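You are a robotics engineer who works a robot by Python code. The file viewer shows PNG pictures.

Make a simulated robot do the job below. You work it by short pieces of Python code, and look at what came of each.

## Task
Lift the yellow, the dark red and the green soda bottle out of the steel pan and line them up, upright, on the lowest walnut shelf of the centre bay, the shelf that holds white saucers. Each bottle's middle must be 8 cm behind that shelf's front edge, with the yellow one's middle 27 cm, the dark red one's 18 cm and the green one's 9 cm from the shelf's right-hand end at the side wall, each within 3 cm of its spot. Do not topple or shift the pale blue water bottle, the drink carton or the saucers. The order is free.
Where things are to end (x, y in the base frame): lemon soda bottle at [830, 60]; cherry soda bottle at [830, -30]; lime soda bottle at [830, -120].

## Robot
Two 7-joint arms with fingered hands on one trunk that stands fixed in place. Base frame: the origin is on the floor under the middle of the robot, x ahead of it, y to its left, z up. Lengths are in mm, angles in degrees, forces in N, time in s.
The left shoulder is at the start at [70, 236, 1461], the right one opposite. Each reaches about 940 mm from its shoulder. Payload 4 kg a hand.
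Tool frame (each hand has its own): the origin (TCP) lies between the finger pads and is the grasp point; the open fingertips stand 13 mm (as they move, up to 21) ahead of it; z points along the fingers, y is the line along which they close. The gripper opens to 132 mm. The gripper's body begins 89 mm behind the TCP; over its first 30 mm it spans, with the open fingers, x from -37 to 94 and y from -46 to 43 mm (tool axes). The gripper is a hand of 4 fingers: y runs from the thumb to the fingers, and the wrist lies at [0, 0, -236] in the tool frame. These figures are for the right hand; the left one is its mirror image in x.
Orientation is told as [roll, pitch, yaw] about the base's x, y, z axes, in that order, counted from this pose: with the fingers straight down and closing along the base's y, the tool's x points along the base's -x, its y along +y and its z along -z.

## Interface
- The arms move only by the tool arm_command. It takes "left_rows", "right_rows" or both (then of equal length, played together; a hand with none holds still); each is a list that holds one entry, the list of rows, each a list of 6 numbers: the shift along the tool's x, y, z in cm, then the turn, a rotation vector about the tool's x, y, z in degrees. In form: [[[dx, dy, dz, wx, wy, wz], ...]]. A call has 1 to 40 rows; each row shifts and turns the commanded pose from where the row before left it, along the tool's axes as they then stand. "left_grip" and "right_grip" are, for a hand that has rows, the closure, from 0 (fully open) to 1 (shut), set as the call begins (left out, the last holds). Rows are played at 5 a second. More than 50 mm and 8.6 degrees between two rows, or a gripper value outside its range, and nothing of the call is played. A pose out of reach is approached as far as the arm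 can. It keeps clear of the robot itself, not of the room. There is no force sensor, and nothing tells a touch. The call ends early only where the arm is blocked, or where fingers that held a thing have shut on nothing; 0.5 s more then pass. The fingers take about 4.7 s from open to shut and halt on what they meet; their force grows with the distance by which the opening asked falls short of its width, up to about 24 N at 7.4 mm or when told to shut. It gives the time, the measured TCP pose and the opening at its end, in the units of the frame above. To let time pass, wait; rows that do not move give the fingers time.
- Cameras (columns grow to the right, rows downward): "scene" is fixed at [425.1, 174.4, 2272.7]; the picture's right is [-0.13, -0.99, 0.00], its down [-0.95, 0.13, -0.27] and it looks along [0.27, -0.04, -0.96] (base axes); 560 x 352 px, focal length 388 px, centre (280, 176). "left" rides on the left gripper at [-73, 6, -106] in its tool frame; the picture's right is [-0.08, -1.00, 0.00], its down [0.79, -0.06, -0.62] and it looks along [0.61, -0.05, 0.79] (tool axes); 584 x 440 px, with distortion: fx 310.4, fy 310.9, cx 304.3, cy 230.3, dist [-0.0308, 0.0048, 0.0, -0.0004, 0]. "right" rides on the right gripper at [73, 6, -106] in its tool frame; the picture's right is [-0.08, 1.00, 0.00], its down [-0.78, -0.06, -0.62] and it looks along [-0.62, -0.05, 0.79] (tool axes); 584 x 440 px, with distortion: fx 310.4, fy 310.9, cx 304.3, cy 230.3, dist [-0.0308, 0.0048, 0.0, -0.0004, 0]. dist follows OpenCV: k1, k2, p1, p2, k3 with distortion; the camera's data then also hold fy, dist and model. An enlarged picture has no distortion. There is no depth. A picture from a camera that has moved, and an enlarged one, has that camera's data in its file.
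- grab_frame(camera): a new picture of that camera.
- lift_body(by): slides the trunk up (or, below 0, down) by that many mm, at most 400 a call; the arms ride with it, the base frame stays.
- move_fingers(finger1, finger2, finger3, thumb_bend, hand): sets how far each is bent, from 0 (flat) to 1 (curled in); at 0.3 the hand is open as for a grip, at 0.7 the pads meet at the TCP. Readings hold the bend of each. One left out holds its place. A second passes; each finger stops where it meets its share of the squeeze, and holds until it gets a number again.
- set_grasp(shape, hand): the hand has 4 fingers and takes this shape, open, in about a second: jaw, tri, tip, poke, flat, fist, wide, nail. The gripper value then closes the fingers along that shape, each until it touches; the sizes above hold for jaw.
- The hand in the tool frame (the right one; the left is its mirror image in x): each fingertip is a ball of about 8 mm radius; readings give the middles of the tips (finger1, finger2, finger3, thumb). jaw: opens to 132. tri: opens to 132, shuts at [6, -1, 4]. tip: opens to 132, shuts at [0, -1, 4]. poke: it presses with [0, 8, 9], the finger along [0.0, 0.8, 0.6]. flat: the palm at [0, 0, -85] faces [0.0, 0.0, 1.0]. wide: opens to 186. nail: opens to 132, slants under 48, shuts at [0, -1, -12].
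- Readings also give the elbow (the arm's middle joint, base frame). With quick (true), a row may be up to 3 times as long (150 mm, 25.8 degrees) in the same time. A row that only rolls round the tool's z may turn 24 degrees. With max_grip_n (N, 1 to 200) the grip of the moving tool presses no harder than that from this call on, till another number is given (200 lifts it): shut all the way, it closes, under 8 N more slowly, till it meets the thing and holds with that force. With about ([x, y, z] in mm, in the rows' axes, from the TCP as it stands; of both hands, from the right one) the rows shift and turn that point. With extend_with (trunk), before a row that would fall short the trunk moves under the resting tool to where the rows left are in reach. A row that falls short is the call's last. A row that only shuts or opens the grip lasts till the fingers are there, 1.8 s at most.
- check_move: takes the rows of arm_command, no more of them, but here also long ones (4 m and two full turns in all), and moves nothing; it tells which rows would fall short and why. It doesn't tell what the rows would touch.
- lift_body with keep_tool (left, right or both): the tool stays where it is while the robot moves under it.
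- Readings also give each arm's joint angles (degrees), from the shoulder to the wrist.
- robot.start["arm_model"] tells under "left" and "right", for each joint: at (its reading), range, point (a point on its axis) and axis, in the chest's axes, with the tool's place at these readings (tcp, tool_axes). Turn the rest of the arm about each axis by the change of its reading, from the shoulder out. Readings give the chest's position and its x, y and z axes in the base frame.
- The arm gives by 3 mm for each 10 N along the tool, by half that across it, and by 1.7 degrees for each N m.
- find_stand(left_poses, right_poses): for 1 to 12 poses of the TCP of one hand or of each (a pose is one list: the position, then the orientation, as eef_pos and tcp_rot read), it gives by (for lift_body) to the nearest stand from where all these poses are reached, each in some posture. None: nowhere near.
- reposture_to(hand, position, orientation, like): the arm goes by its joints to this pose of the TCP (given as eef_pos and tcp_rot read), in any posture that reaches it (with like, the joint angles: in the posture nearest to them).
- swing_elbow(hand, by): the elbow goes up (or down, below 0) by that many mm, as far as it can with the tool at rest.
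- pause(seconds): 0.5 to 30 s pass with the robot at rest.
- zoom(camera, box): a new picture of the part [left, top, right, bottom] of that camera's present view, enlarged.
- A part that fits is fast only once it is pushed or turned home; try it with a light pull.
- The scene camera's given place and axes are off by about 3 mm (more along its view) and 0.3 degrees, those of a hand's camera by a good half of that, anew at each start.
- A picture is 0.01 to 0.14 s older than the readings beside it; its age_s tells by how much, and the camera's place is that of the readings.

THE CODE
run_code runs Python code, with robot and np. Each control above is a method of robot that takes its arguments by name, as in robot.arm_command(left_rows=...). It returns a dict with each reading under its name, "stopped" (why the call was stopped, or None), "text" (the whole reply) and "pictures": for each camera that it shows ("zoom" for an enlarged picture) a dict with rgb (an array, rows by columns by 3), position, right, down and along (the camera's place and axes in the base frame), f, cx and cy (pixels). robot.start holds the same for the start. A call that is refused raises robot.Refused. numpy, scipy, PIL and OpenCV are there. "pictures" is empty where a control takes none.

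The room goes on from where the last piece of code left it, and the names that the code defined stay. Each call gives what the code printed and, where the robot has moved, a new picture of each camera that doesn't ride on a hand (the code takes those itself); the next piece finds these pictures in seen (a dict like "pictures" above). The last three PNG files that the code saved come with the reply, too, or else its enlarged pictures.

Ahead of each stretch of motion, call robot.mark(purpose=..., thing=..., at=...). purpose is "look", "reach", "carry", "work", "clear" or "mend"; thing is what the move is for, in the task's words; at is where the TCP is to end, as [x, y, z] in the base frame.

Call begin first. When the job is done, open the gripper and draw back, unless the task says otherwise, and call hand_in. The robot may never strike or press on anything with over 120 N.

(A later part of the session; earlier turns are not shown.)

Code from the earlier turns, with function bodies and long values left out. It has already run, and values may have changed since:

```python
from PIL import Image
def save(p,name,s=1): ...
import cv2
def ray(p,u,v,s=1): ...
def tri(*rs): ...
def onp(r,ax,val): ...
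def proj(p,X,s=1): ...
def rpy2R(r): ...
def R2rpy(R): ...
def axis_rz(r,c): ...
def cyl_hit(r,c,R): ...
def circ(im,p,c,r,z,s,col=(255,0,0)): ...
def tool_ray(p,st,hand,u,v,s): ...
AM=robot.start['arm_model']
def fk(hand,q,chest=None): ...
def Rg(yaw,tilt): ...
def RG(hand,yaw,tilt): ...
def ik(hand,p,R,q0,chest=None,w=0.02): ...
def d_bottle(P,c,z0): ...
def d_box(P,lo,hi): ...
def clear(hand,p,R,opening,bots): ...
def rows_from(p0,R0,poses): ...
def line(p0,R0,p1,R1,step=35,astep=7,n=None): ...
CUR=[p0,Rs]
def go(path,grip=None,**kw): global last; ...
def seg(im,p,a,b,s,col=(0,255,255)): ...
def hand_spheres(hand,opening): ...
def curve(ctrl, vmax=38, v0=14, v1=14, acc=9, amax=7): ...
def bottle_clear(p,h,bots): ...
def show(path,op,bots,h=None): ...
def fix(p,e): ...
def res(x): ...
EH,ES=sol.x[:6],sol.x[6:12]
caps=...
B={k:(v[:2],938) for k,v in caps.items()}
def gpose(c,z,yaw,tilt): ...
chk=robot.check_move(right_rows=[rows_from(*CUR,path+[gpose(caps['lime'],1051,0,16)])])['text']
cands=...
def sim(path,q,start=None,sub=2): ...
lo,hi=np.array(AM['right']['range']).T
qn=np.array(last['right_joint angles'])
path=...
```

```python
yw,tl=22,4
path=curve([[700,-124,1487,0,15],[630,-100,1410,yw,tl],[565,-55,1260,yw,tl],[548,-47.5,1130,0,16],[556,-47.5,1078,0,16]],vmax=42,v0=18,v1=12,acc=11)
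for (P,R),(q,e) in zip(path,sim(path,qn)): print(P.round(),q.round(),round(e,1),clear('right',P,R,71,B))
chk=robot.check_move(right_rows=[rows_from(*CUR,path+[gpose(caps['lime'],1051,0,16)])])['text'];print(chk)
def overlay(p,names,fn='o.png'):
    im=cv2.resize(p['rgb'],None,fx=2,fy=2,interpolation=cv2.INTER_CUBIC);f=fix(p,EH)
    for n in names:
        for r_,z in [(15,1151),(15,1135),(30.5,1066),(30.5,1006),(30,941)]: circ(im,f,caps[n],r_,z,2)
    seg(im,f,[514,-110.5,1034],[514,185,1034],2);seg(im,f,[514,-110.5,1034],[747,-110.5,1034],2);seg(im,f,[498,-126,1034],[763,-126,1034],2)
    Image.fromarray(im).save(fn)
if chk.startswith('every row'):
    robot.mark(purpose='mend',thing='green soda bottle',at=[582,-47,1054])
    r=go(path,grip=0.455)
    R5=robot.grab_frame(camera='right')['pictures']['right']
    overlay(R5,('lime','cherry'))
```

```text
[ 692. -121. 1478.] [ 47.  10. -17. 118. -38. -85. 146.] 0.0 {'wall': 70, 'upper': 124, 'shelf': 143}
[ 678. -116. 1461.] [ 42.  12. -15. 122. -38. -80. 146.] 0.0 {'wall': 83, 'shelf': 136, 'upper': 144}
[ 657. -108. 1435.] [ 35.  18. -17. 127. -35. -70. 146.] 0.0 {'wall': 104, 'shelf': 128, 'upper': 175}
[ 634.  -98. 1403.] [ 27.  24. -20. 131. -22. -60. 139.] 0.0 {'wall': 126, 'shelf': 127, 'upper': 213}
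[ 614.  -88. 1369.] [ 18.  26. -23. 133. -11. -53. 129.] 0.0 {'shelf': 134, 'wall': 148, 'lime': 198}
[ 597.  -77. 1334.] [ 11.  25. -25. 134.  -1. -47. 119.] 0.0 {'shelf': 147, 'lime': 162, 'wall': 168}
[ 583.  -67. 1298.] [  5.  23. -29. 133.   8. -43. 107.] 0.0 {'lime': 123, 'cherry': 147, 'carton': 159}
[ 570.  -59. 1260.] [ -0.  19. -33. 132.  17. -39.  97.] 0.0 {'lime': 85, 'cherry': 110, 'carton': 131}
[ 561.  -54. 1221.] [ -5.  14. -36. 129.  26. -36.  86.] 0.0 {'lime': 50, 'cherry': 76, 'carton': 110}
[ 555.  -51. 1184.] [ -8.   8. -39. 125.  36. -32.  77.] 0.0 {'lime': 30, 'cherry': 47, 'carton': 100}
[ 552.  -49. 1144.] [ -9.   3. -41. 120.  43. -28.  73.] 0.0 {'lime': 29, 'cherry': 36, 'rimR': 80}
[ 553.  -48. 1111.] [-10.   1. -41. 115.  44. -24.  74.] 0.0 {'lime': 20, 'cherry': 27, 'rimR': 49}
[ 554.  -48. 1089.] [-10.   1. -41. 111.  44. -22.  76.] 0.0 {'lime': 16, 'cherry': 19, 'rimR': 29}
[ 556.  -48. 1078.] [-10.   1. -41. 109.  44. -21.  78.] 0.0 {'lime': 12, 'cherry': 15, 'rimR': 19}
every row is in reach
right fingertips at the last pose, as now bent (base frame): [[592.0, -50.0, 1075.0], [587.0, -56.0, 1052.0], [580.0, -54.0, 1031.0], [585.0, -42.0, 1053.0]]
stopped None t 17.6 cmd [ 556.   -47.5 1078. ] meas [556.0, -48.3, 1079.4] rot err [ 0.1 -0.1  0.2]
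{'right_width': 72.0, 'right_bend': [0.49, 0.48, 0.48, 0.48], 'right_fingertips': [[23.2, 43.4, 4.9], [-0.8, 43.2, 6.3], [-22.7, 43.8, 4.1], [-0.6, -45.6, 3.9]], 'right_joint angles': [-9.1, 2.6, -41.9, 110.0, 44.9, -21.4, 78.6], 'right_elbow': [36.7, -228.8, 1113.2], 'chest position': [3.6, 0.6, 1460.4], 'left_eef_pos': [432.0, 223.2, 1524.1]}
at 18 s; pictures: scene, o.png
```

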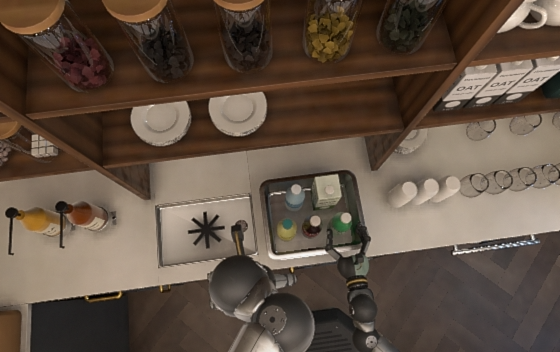

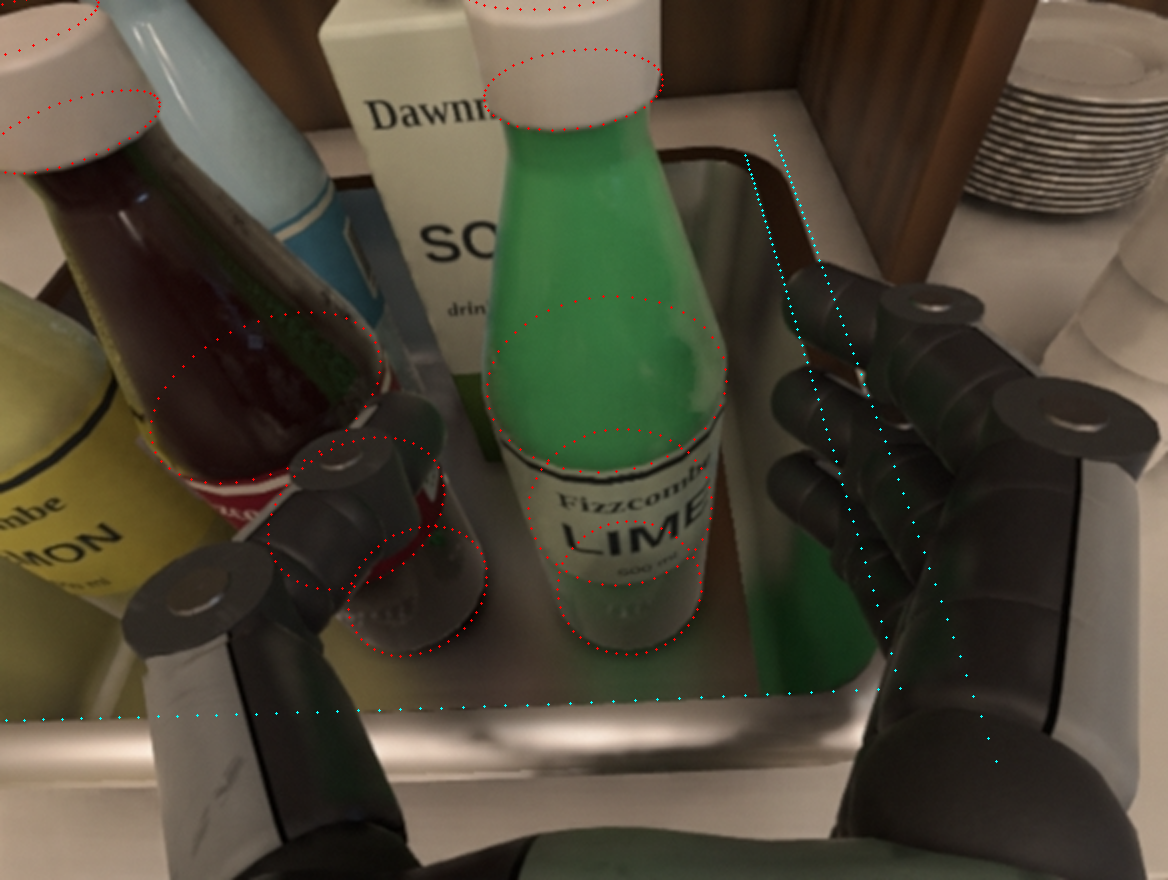

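```python
pg,Rl=gpose([586.6,-47.0],1053.5,0,16)
want=pg.copy();pg=pg-np.array([-0.5,-0.5,1.8])
r=go(line(*CUR,pg,Rl,n=3))
print('want',want.round(1))
if r['stopped'] is None and np.linalg.norm(np.array(r['right_eef_pos'])-want)<3:
    r=go([(pg,Rl)]*4,grip=1.0)
R6=robot.grab_frame(camera='right')['pictures']['right'];overlay(R6,('lime','cherry'))
```

```text
stopped None t 18.7 cmd [ 583.   -46.5 1052.9] meas [582.9, -46.1, 1055.7] rot err [ 0.  -0.1  0.2]
{'right_width': 71.5, 'right_bend': [0.49, 0.48, 0.49, 0.48], 'right_fingertips': [[23.2, 43.4, 4.9], [-0.8, 43.2, 6.3], [-23.2, 43.8, 4.8], [-0.6, -45.6, 3.9]], 'right_joint angles': [-6.0, 1.8, -39.8, 103.0, 41.6, -19.6, 83.2], 'right_elbow': [58.8, -226.3, 1112.7], 'chest position': [3.6, 1.1, 1460.4], 'left_eef_pos': [431.8, 223.7, 1524.1]}
want [ 582.5  -47.  1054.7]
stopped None t 20.6 cmd [ 583.   -46.5 1052.9] meas [583.3, -46.6, 1055.6] rot err [ 0.  -0.2  0.2]
{'right_width': 52.8, 'right_bend': [0.54, 0.54, 0.55, 0.53], 'right_fingertips': [[22.9, 34.3, 5.2], [1.1, 33.5, 5.2], [-22.9, 33.9, 5.5], [0.7, -35.6, 3.4]], 'right_joint angles': [-6.0, 1.8, -39.8, 103.0, 41.6, -19.7, 83.1], 'right_elbow': [58.8, -226.3, 1112.7], 'chest position': [4.0, 0.7, 1460.4], 'left_eef_pos': [432.1, 223.3, 1524.1]}
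at 21 s; pictures: scene, o.png
```

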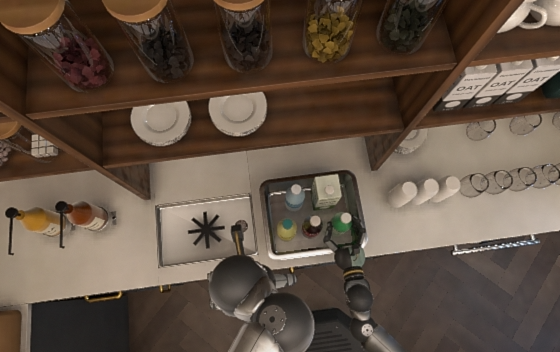

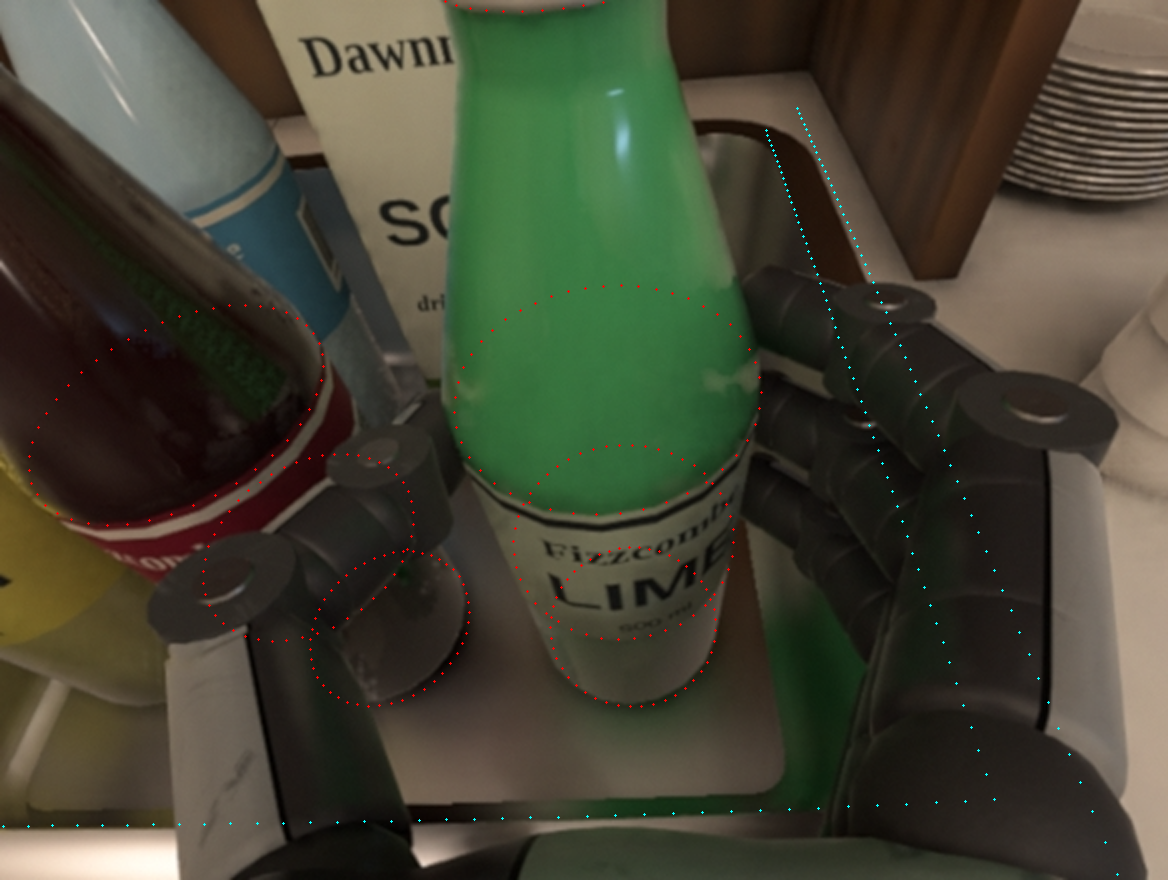

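```python
grasp_lime=dict(last);B.pop('lime',None)
robot.mark(purpose='carry',thing='green soda bottle',at=[845,-124,1442])
r=go([(pg+[0,0,z],Rl) for z in (4,12,24,36)])
R7=robot.grab_frame(camera='right')['pictures']['right'];save(R7,'r.png',2)
```

```text
stopped None t 21.8 cmd [ 583.   -46.5 1088.9] meas [582.5, -47.5, 1092.0] rot err [0.  0.  0.2]
{'right_width': 52.8, 'right_bend': [0.54, 0.54, 0.55, 0.53], 'right_fingertips': [[22.9, 34.3, 5.2], [1.1, 33.5, 5.2], [-22.9, 33.9, 5.5], [0.7, -35.6, 3.4]], 'right_joint angles': [-5.3, 1.4, -40.6, 108.4, 44.1, -24.2, 78.5], 'right_elbow': [62.6, -222.6, 1110.9], 'chest position': [3.9, 0.9, 1460.8], 'left_eef_pos': [432.4, 223.3, 1524.1]}
at 22 s; pictures: scene, r.png
```

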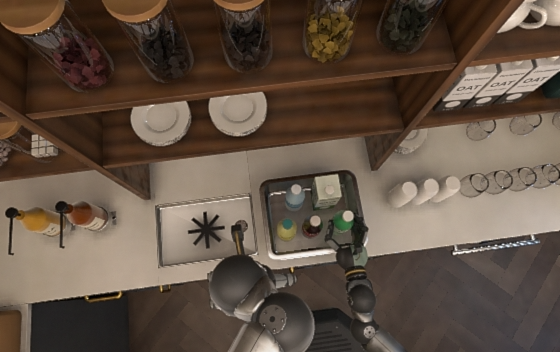

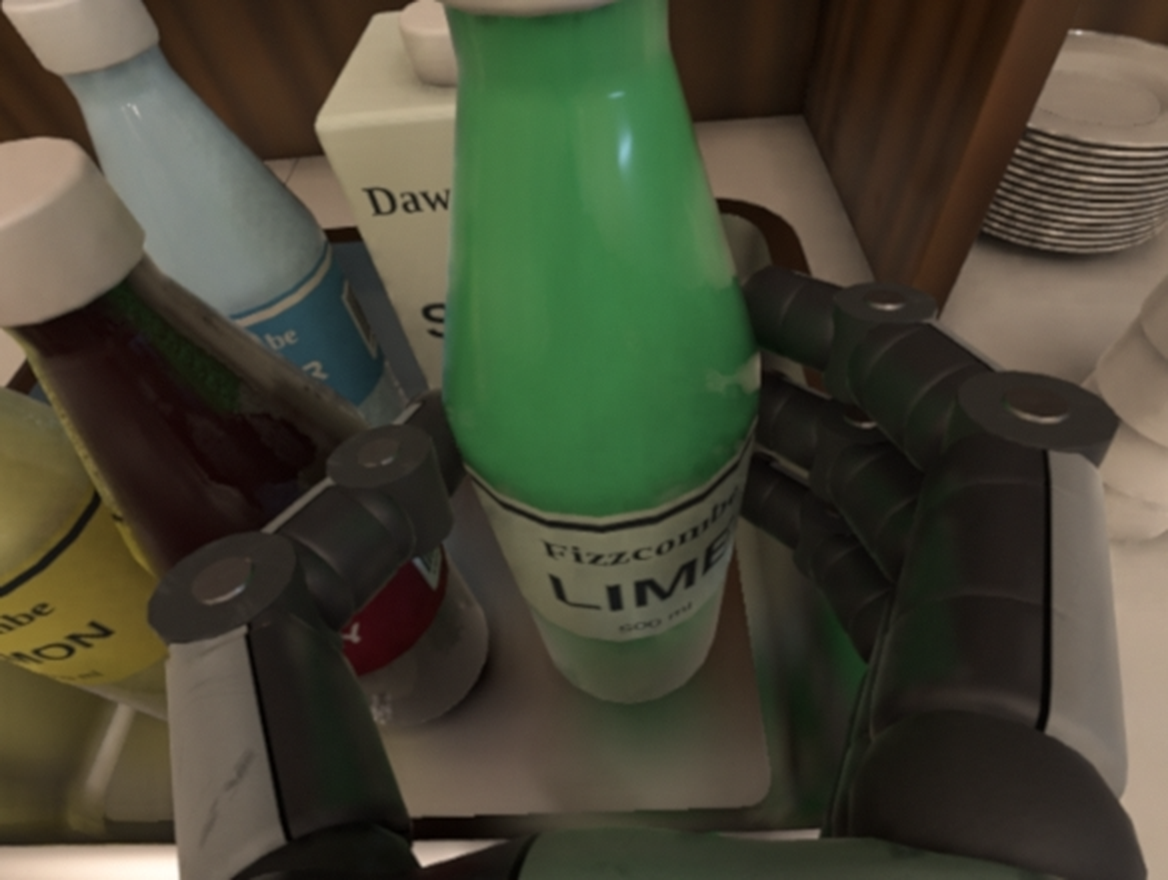

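```python
SP={'lime':np.array([843,-121.]),'cherry':np.array([843,-28.5]),'lemon':np.array([843,64.])}
qn=np.array(last['right_joint angles'])
for yw in (0,12,22):
    c=[[*CUR[0],0,16],[583,-47,1240,yw*.3,16],[660,-90,1370,yw,16],[700,-121,1470,yw*.6,16],[770,-121,1468,0,16],[839,-121,1456,0,16]]
    path=curve(c,vmax=34,v0=12,v1=10,acc=8)
    print(yw,robot.check_move(right_rows=[rows_from(*CUR,path)])['text'][:60])
    for (P,R),(q,e) in zip(path,sim(path,qn,sub=1)): print(P.round(),q.round(),round(e,1),*([clear('right',P,R,53,B),bottle_clear(P,115,B)] if yw==12 else []))
```

```text
0 right hand would fall short: row 11, 12, 13 (row 11: the arm
[ 583.  -47. 1101.] [ -5.   1. -41. 109.  45. -25.  77.] 0.0
[ 583.  -47. 1120.] [ -4.  -0. -41. 111.  46. -27.  74.] 0.0
[ 585.  -48. 1147.] [ -3.  -1. -41. 115.  48. -31.  70.] 0.0
[ 587.  -49. 1181.] [ -1.  -4. -41. 118.  51. -34.  64.] 0.0
[ 592.  -52. 1213.] [  1.  -6. -40. 121.  54. -38.  58.] 0.0
[ 598.  -56. 1246.] [  4.  -9. -39. 123.  58. -41.  51.] 0.0
[ 608.  -61. 1277.] [  8. -12. -38. 124.  62. -45.  44.] 0.0
[ 622.  -69. 1306.] [ 13. -15. -35. 123.  65. -48.  38.] 0.0
[ 638.  -78. 1334.] [ 19. -18. -32. 122.  69. -52.  33.] 0.0
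[ 653.  -87. 1362.] [ 25. -19. -28. 120.  72. -55.  27.] 0.0
[ 667.  -96. 1391.] [ 31. -21. -25. 118.  77. -58.  21.] 0.0
[ 680. -105. 1420.] [ 38. -22. -21. 115.  81. -60.  15.] 0.0
[ 695. -114. 1448.] [ 44. -23. -17. 112.  84. -62.  12.] 0.0
[ 721. -120. 1467.] [ 49. -23. -14. 106.  79. -63.  16.] 0.0
[ 754. -121. 1468.] [ 49. -23. -10. 101.  66. -62.  27.] 0.0
[ 787. -121. 1464.] [ 50. -23.  -6.  95.  54. -60.  36.] 0.0
[ 812. -121. 1460.] [ 52. -23.  -3.  90.  46. -58.  42.] 0.0
[ 829. -121. 1458.] [ 53. -23.  -1.  86.  42. -56.  45.] 0.0
[ 839. -121. 1456.] [ 54. -23.   0.  84.  40. -55.  47.] 0.0
12 every row is in reach
right fingertips at the last pose, as 
[ 583.  -47. 1101.] [ -5.   1. -41. 109.  44. -25.  78.] 0.0 {'cherry': 19, 'rimR': 43, 'rimF': 50} {'cherry': 28, 'rimR': 32}
[ 583.  -47. 1120.] [ -4.   1. -41. 112.  45. -28.  75.] 0.0 {'cherry': 26, 'carton': 60, 'rimR': 61} {'cherry': 28, 'rimR': 32}
[ 585.  -48. 1147.] [ -3.   0. -40. 115.  46. -32.  72.] 0.0 {'cherry': 29, 'carton': 62, 'rimR': 86} {'cherry': 29, 'rimR': 31}
[ 587.  -49. 1181.] [ -1.  -1. -40. 119.  48. -36.  67.] 0.0 {'cherry': 40, 'carton': 74, 'lemon': 112} {'cherry': 30, 'carton': 36}
[ 592.  -52. 1213.] [  1.  -2. -39. 122.  49. -41.  62.] 0.0 {'cherry': 66, 'carton': 89, 'lemon': 127} {'carton': 32, 'cherry': 38}
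[ 598.  -56. 1246.] [  4.  -4. -38. 125.  51. -47.  58.] 0.0 {'cherry': 95, 'carton': 110, 'water': 146} {'carton': 26, 'cherry': 52}
[ 608.  -61. 1277.] [  9.  -5. -36. 126.  52. -53.  54.] 0.0 {'cherry': 127, 'carton': 134, 'shelf': 142} {'carton': 39, 'cherry': 61}
[ 622.  -69. 1306.] [ 13.  -6. -33. 127.  51. -59.  53.] 0.0 {'shelf': 127, 'cherry': 158, 'carton': 160} {'carton': 64, 'cherry': 81}
[ 638.  -78. 1334.] [ 17.  -7. -28. 126.  47. -65.  54.] 0.0 {'shelf': 114, 'wall': 142, 'carton': 186} {'carton': 92, 'shelf': 103}
[ 653.  -87. 1362.] [ 22.  -8. -24. 125.  44. -70.  54.] 0.0 {'shelf': 107, 'wall': 124, 'carton': 216} {'shelf': 88, 'carton': 120}
[ 667.  -96. 1391.] [ 28.  -8. -22. 123.  44. -74.  54.] 0.0 {'shelf': 101, 'wall': 108, 'upper': 197} {'shelf': 74, 'wall': 119}
[ 680. -105. 1420.] [ 34.  -5. -23. 120.  47. -78.  56.] 0.0 {'wall': 92, 'shelf': 106, 'upper': 172} {'shelf': 62, 'wall': 104}
[ 695. -114. 1448.] [ 41.  -1. -24. 117.  49. -81.  58.] 0.0 {'wall': 76, 'shelf': 116, 'upper': 147} {'shelf': 47, 'wall': 87}
[ 721. -120. 1467.] [ 46.  -1. -25. 111.  50. -80.  60.] 0.0 {'wall': 55, 'upper': 118, 'shelf': 120} {'shelf': 33, 'upper': 57}
[ 754. -121. 1468.] [ 49.  -4. -23. 103.  48. -75.  62.] 0.0 {'wall': 36, 'upper': 87, 'shelf': 112} {'shelf': 27, 'upper': 42}
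[ 787. -121. 1464.] [ 50.  -7. -19.  96.  43. -70.  63.] 0.0 {'wall': 26, 'upper': 58, 'shelf': 107} {'shelf': 23, 'upper': 46}
[ 812. -121. 1460.] [ 51. -10. -15.  91.  38. -66.  65.] 0.0 {'wall': 22, 'upper': 40, 'shelf': 103} {'shelf': 19, 'upper': 50}
[ 829. -121. 1458.] [ 52. -11. -13.  87.  35. -63.  66.] 0.0 {'wall': 22, 'upper': 32, 'shelf': 100} {'shelf': 17, 'upper': 52}
[ 839. -121. 1456.] [ 53. -12. -11.  85.  33. -61.  67.] 0.0 {'wall': 22, 'upper': 29, 'shelf': 99} {'shelf': 15, 'wall': 54}
22 every row is in reach
right fingertips at the last pose, as 
[ 583.  -47. 1101.] [ -5.   1. -41. 109.  44. -25.  78.] 0.0
[ 583.  -47. 1120.] [ -4.   1. -40. 112.  44. -28.  76.] 0.0
[ 585.  -48. 1147.] [ -3.   1. -40. 116.  44. -33.  73.] 0.0
[ 587.  -49. 1181.] [ -1.   1. -39. 120.  44. -38.  70.] 0.0
[ 592.  -52. 1213.] [  1.   1. -38. 124.  44. -44.  67.] 0.0
[ 598.  -56. 1246.] [  4.   1. -36. 126.  42. -51.  66.] 0.0
[ 608.  -61. 1277.] [  8.   1. -32. 128.  36. -58.  69.] 0.0
[ 622.  -69. 1306.] [  9.  -4. -22. 129.  17. -64.  76.] 0.0
[ 638.  -78. 1334.] [ 11. -18.  -7. 128.  -4. -69.  76.] 0.0
[ 653.  -87. 1362.] [ 19. -23.   4. 125. -25. -73.  88.] 0.1
[ 667.  -96. 1391.] [ 28. -23.  12. 122. -46. -77. 105.] 0.1
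[ 680. -105. 1420.] [ 33. -22.  12. 120. -44. -80. 105.] 0.0
[ 695. -114. 1448.] [ 38. -15.   6. 118. -39. -81. 111.] 0.0
[ 721. -120. 1467.] [ 43.  -2.  -5. 113. -29. -80. 120.] 0.0
[ 754. -121. 1468.] [ 49.  10. -19. 106. -18. -78. 128.] 0.0
[ 787. -121. 1464.] [ 54.  13. -26.  99. -12. -75. 130.] 0.0
[ 812. -121. 1460.] [ 57.  13. -29.  93.  -9. -71. 130.] 0.0
[ 829. -121. 1458.] [ 59.  13. -30.  89.  -8. -69. 130.] 0.0
[ 839. -121. 1456.] [ 59.  13. -31.  86.  -8. -67. 130.] 0.0
at 22 s; pictures: scene
```

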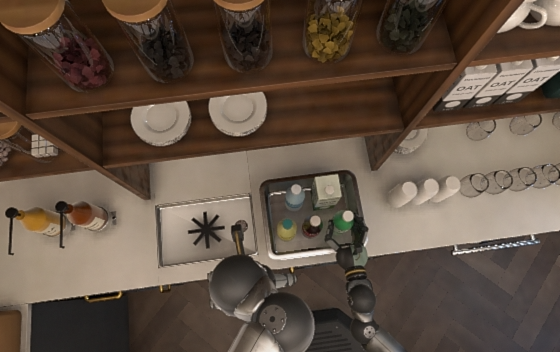

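```python
yw=12
c=[[*CUR[0],0,16],[583,-47,1240,yw*.3,16],[660,-90,1370,yw,16],[700,-121,1470,yw*.6,16],[770,-121,1468,0,16],[839,-121,1454,0,16]]
r=go(curve(c,vmax=34,v0=12,v1=10,acc=8))
R8=robot.grab_frame(camera='right')['pictures']['right']
def overlay2(p,bots,fn='o.png',zs=1325):
    im=cv2.resize(p['rgb'],None,fx=2,fy=2,interpolation=cv2.INTER_CUBIC);f=fix(p,EH)
    for c,z0 in bots:
        for r_,z in [(15,212),(15,196),(30.5,127),(30.5,67),(30,2)]: circ(im,f,c,r_,z0+z,2)
    seg(im,f,[774,-206,zs],[774,150,zs],2);seg(im,f,[774,-206,zs],[1030,-206,zs],2);seg(im,f,[1030,-206,zs],[1030,200,zs],2)
    Image.fromarray(im).save(fn)
overlay2(R8,[])
```

```text
stopped None t 26.8 cmd [ 839. -121. 1454.] meas [836.2, -121.1, 1456.4] rot err [ 0.1 -0.  -0.2]
{'right_width': 52.7, 'right_bend': [0.54, 0.54, 0.55, 0.53], 'right_fingertips': [[22.9, 34.3, 5.2], [1.1, 33.5, 5.2], [-22.9, 33.9, 5.5], [0.7, -35.6, 3.4]], 'right_joint angles': [52.6, -11.2, -12.5, 86.4, 34.5, -62.8, 66.6], 'right_elbow': [357.1, -161.1, 1284.1], 'chest position': [6.2, 0.9, 1461.1], 'left_eef_pos': [432.5, 222.8, 1523.4]}
at 27 s; pictures: scene, o.png
```

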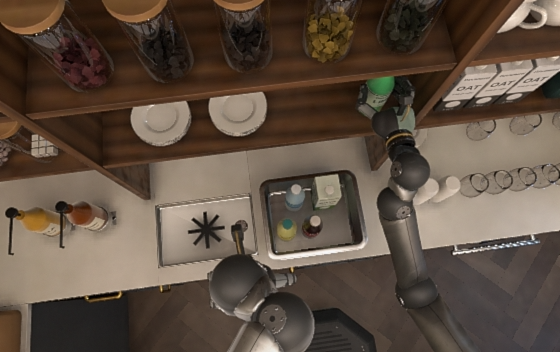

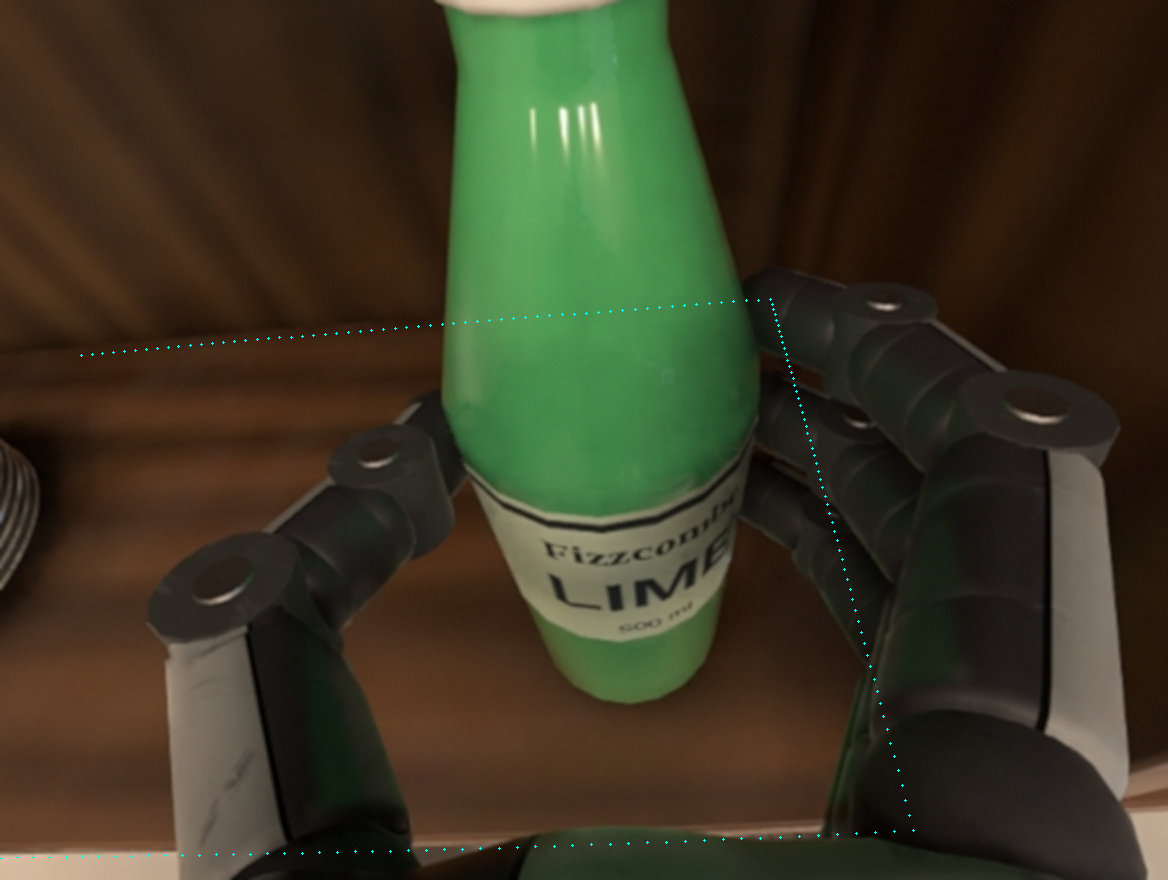

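```python
f=fix(R8,EH);print('edge',onp(ray(f,100,849,2),2,1304),onp(ray(f,100,836,2),2,1323))
p=CUR[0].copy()
r=go([(p+[1.5,0,-z],CUR[1]) for z in (8,13,16,18)])
R9=robot.grab_frame(camera='right')['pictures']['right'];save(R9,'r.png',2)
```

```text
edge [ 777.8   83.4 1304. ] [ 780.2   69.4 1323. ]
stopped None t 27.8 cmd [ 840.5 -121.  1436. ] meas [837.1, -120.5, 1442.4] rot err [ 0.  -0.3 -0.2]
{'right_width': 52.7, 'right_bend': [0.54, 0.54, 0.55, 0.53], 'right_fingertips': [[22.9, 34.3, 5.2], [1.1, 33.5, 5.2], [-22.9, 33.9, 5.5], [0.7, -35.6, 3.4]], 'right_joint angles': [50.7, -11.7, -11.8, 86.7, 33.3, -60.7, 66.7], 'right_elbow': [350.7, -160.0, 1271.8], 'chest position': [5.9, 1.3, 1460.7], 'left_eef_pos': [430.8, 223.1, 1524.2]}
at 28 s; pictures: scene, r.png
```

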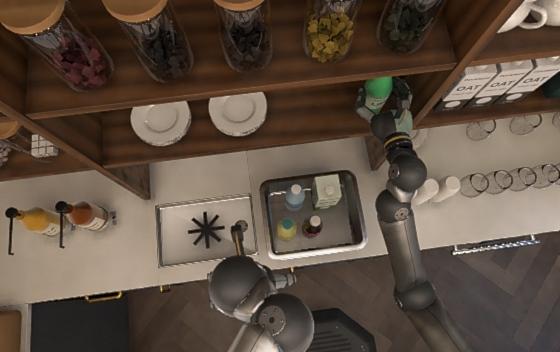

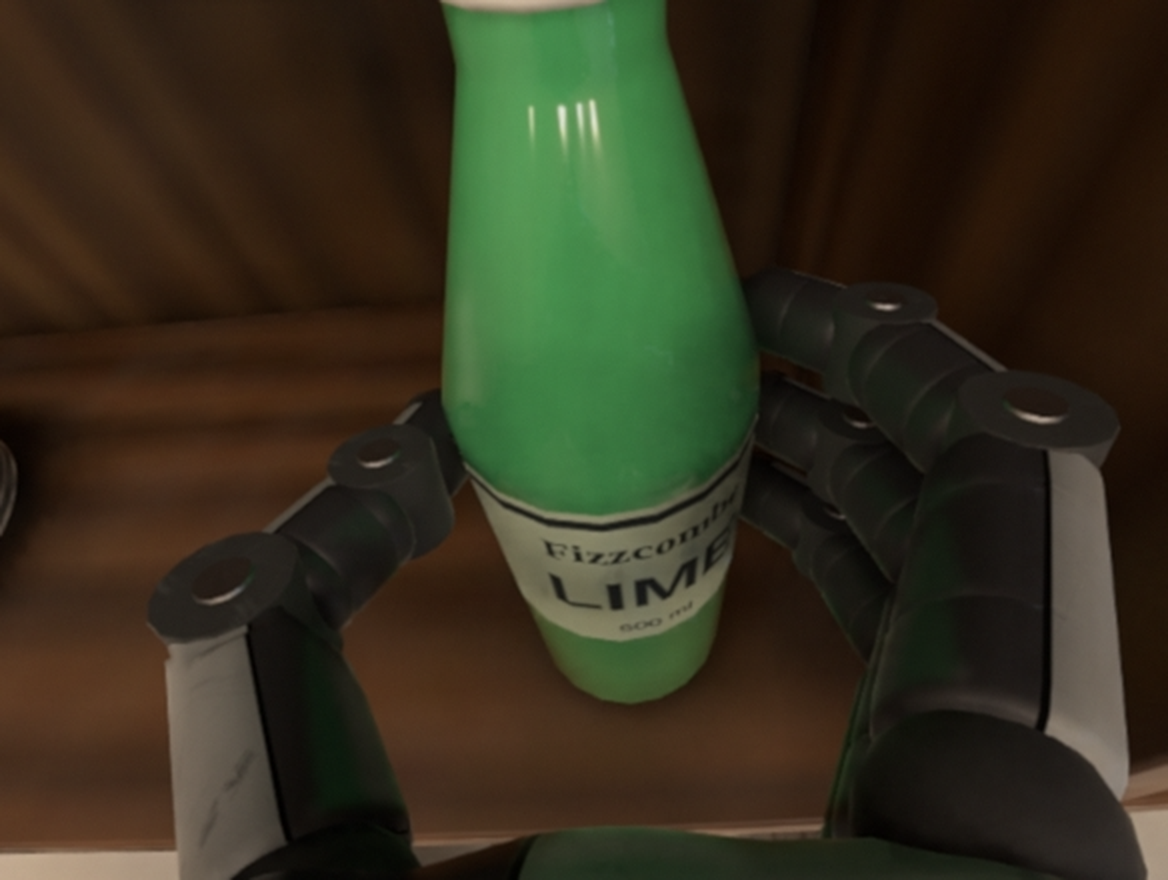

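```python
B['lime']=(np.array([840.5,-121]),1326)
for yaw in (35,40,45):
    for z in (1053,1055):
        print(yaw,z,clear('right',*gpose(caps['cherry'],z,yaw,16),76,{k:B[k] for k in ('lemon','water')}))
qn=np.array(last['right_joint angles'])
pgc,Rc=gpose(caps['cherry'],1054,40,16)
d=np.array([np.cos(np.radians(40)),np.sin(np.radians(40)),0])
for yw in (8,14,20):
    c=[[*CUR[0],0,16],[770,-121,1440,0,16],[700,-105,1410,yw*.6,10],[600,-40,1270,yw,8],[*(pgc-d*50+[0,0,85]),38,16],[*(pgc-d*35+[0,0,22]),40,16]]
    path=curve(c,vmax=42,v0=15,v1=12,acc=11)
    print(yw,robot.check_move(right_rows=[rows_from(*CUR,path+[(pgc,Rc)])])['text'][:60])
    for (P,R),(q,e) in zip(path,sim(path,qn,sub=1)): print(P.round(),q.round(),round(e,1),*([clear('right',P,R,76,B)] if yw==14 else []))
```

```text
35 1053 {'rimF': 8, 'lemon': 13, 'carton': 25}
35 1055 {'rimF': 10, 'lemon': 13, 'carton': 25}
40 1053 {'rimF': 8, 'lemon': 17, 'carton': 22}
40 1055 {'rimF': 10, 'lemon': 17, 'carton': 22}
45 1053 {'rimF': 8, 'carton': 20, 'lemon': 21}
45 1055 {'rimF': 10, 'carton': 20, 'lemon': 21}
8 every row is in reach
right fingertips at the last pose, as 
[ 826. -121. 1437.] [ 49. -12. -12.  88.  34. -61.  66.] 0.0
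[ 801. -120. 1437.] [ 47. -10. -16.  94.  38. -64.  65.] 0.0
[ 766. -118. 1434.] [ 43.  -7. -21. 102.  43. -67.  63.] 0.0
[ 728. -111. 1422.] [ 37.  -5. -23. 111.  45. -67.  62.] 0.0
[ 698. -100. 1398.] [ 29.  -5. -25. 117.  43. -63.  63.] 0.0
[ 672.  -86. 1369.] [ 23.  -4. -28. 121.  42. -59.  64.] 0.0
[ 649.  -72. 1339.] [ 16.  -3. -32. 124.  42. -54.  65.] 0.0
[ 628.  -58. 1308.] [ 11.  -1. -35. 125.  40. -49.  68.] 0.0
[ 608.  -44. 1276.] [  6.   3. -36. 126.  35. -46.  74.] 0.0
[ 591.  -30. 1242.] [  2.   8. -36. 126.  26. -43.  83.] 0.0
[ 576.  -17. 1210.] [ -0.  14. -34. 125.  13. -41.  95.] 0.0
[ 565.   -6. 1179.] [ -0.  18. -33. 123.   2. -37. 105.] 0.0
[ 558.    5. 1142.] [  0.  22. -32. 119.  -6. -31. 111.] 0.0
[ 556.   12. 1110.] [  1.  23. -33. 115.  -9. -26. 112.] 0.0
[ 558.   17. 1088.] [  1.  22. -34. 111. -10. -23. 111.] 0.0
[ 560.   18. 1077.] [  1.  22. -34. 109. -10. -21. 111.] 0.0
14 every row is in reach
right fingertips at the last pose, as 
[ 826. -121. 1437.] [ 49. -12. -12.  88.  34. -61.  66.] 0.0 {'lime': 7, 'wall': 20, 'upper': 52}
[ 802. -120. 1437.] [ 47. -10. -15.  94.  37. -64.  65.] 0.0 {'lime': 14, 'wall': 21, 'upper': 65}
[ 767. -118. 1434.] [ 43.  -8. -19. 102.  41. -67.  63.] 0.0 {'wall': 27, 'lime': 36, 'shelf': 76}
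[ 730. -112. 1422.] [ 35.  -8. -19. 112.  37. -67.  62.] 0.0 {'wall': 48, 'lime': 65, 'shelf': 75}
[ 700. -100. 1399.] [ 26. -11. -17. 118.  29. -64.  64.] 0.0 {'wall': 74, 'shelf': 75, 'lime': 89}
[ 674.  -87. 1372.] [ 19. -11. -17. 122.  23. -60.  67.] 0.0 {'shelf': 85, 'wall': 101, 'lime': 111}
[ 652.  -74. 1342.] [ 11. -11. -19. 125.  20. -56.  69.] 0.0 {'shelf': 101, 'wall': 127, 'lime': 133}
[ 631.  -60. 1312.] [  5.  -9. -21. 126.  16. -51.  72.] 0.0 {'shelf': 116, 'wall': 151, 'lime': 154}
[ 611.  -46. 1280.] [ -0.  -7. -22. 127.  11. -47.  77.] 0.0 {'cherry': 122, 'carton': 131, 'shelf': 134}
[ 593.  -32. 1247.] [ -4.  -4. -21. 127.   4. -44.  83.] 0.0 {'cherry': 87, 'carton': 102, 'lemon': 127}
[ 577.  -19. 1213.] [ -7.   1. -20. 126.  -6. -41.  91.] 0.0 {'cherry': 54, 'carton': 79, 'lemon': 99}
[ 565.   -6. 1178.] [ -7.   5. -18. 123. -15. -37.  99.] 0.0 {'cherry': 31, 'carton': 65, 'lemon': 81}
[ 557.    5. 1141.] [ -7.   7. -18. 119. -21. -32. 102.] 0.0 {'cherry': 33, 'carton': 60, 'lemon': 75}
[ 556.   12. 1110.] [ -7.   8. -18. 114. -23. -28. 102.] 0.0 {'cherry': 30, 'carton': 54, 'rimF': 62}
[ 558.   17. 1088.] [ -6.   9. -18. 110. -23. -25. 101.] 0.0 {'cherry': 23, 'rimF': 42, 'carton': 51}
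[ 560.   18. 1077.] [ -6.   8. -19. 108. -23. -23. 100.] 0.0 {'cherry': 19, 'rimF': 31, 'rimR': 43}
20 every row is in reach
right fingertips at the last pose, as 
[ 826. -121. 1437.] [ 49. -12. -12.  88.  34. -61.  66.] 0.0
[ 802. -120. 1437.] [ 47. -10. -15.  94.  37. -64.  65.] 0.0
[ 767. -118. 1434.] [ 42.  -8. -18. 102.  39. -67.  63.] 0.0
[ 730. -112. 1422.] [ 34. -12. -14. 112.  30. -67.  62.] 0.0
[ 700. -100. 1400.] [ 25. -19.  -8. 119.  15. -65.  64.] 0.0
[ 674.  -87. 1372.] [ 16. -23.  -5. 123.   3. -62.  67.] 0.0
[ 652.  -74. 1342.] [  9. -23.  -5. 125.  -5. -58.  72.] 0.0
[ 631.  -60. 1312.] [  2. -23.  -6. 127. -11. -54.  75.] 0.0
[ 611.  -46. 1280.] [ -3. -21.  -6. 127. -17. -49.  79.] 0.0
[ 593.  -32. 1247.] [ -7. -19.  -5. 127. -23. -45.  83.] 0.0
[ 577.  -19. 1213.] [ -9. -16.  -4. 125. -29. -42.  87.] 0.0
[ 565.   -6. 1178.] [-10. -13.  -3. 122. -35. -39.  91.] 0.0
[ 557.    5. 1141.] [-11. -11.  -3. 118. -38. -36.  91.] 0.0
[ 556.   12. 1110.] [-10. -10.  -2. 113. -39. -32.  90.] 0.0
[ 558.   17. 1088.] [-10. -10.  -2. 109. -39. -30.  88.] 0.0
[ 560.   18. 1077.] [-10.  -9.  -2. 107. -39. -28.  87.] 0.0
at 28 s; pictures: scene
```

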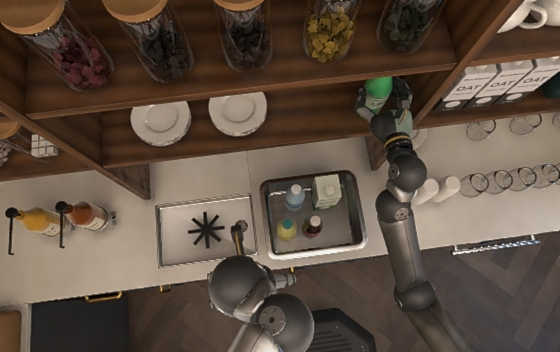

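```python
yw=9
c=[[*CUR[0],0,16],[770,-121,1440,0,16],[700,-105,1410,yw*.6,10],[600,-40,1270,yw,8],[*(pgc-d*50+[0,0,85]),38,16],[*(pgc-d*35+[0,0,22]),40,16]]
path=curve(c,vmax=42,v0=15,v1=12,acc=11)
robot.mark(purpose='clear',thing='green soda bottle',at=[766,-118,1434])
r=go([tuple(CUR)],grip=0.42)
Rrel=robot.grab_frame(camera='right')['pictures']['right'];overlay2(Rrel,[B['lime']],'rel.png')
if r['right_width']>70:
    robot.mark(purpose='reach',thing='dark red soda bottle',at=[float(v) for v in pgc.round()])
    r=go(path)
    R10=robot.grab_frame(camera='right')['pictures']['right'];overlay(R10,('cherry','lemon'))
```

```text
stopped None t 29.5 cmd [ 840.5 -121.  1436. ] meas [837.6, -120.1, 1440.0] rot err [ 0.1 -0.1 -0.2]
{'right_width': 75.2, 'right_bend': [0.47, 0.47, 0.47, 0.47], 'right_fingertips': [[23.1, 45.9, 4.9], [-0.6, 46.1, 4.4], [-23.0, 45.5, 5.5], [-0.5, -47.8, 3.3]], 'right_joint angles': [50.5, -11.8, -11.7, 86.5, 33.2, -60.7, 66.7], 'right_elbow': [351.2, -157.1, 1268.4], 'chest position': [6.0, 1.1, 1460.5], 'left_eef_pos': [431.2, 223.0, 1524.1]}
stopped None t 33.8 cmd [ 559.6   18.3 1077.2] meas [559.0, 17.4, 1080.1] rot err [ 0.  -0.2 -0.3]
{'right_width': 75.7, 'right_bend': [0.47, 0.47, 0.47, 0.47], 'right_fingertips': [[23.1, 45.9, 4.9], [-0.6, 46.1, 4.4], [-23.0, 45.5, 5.5], [-0.5, -47.8, 3.3]], 'right_joint angles': [-0.6, 20.3, -31.2, 109.9, -11.6, -21.3, 108.8], 'right_elbow': [91.8, -341.7, 1128.9], 'chest position': [2.6, 0.8, 1460.9], 'left_eef_pos': [431.3, 221.9, 1524.0]}
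at 34 s; pictures: scene, rel.png, o.png
```

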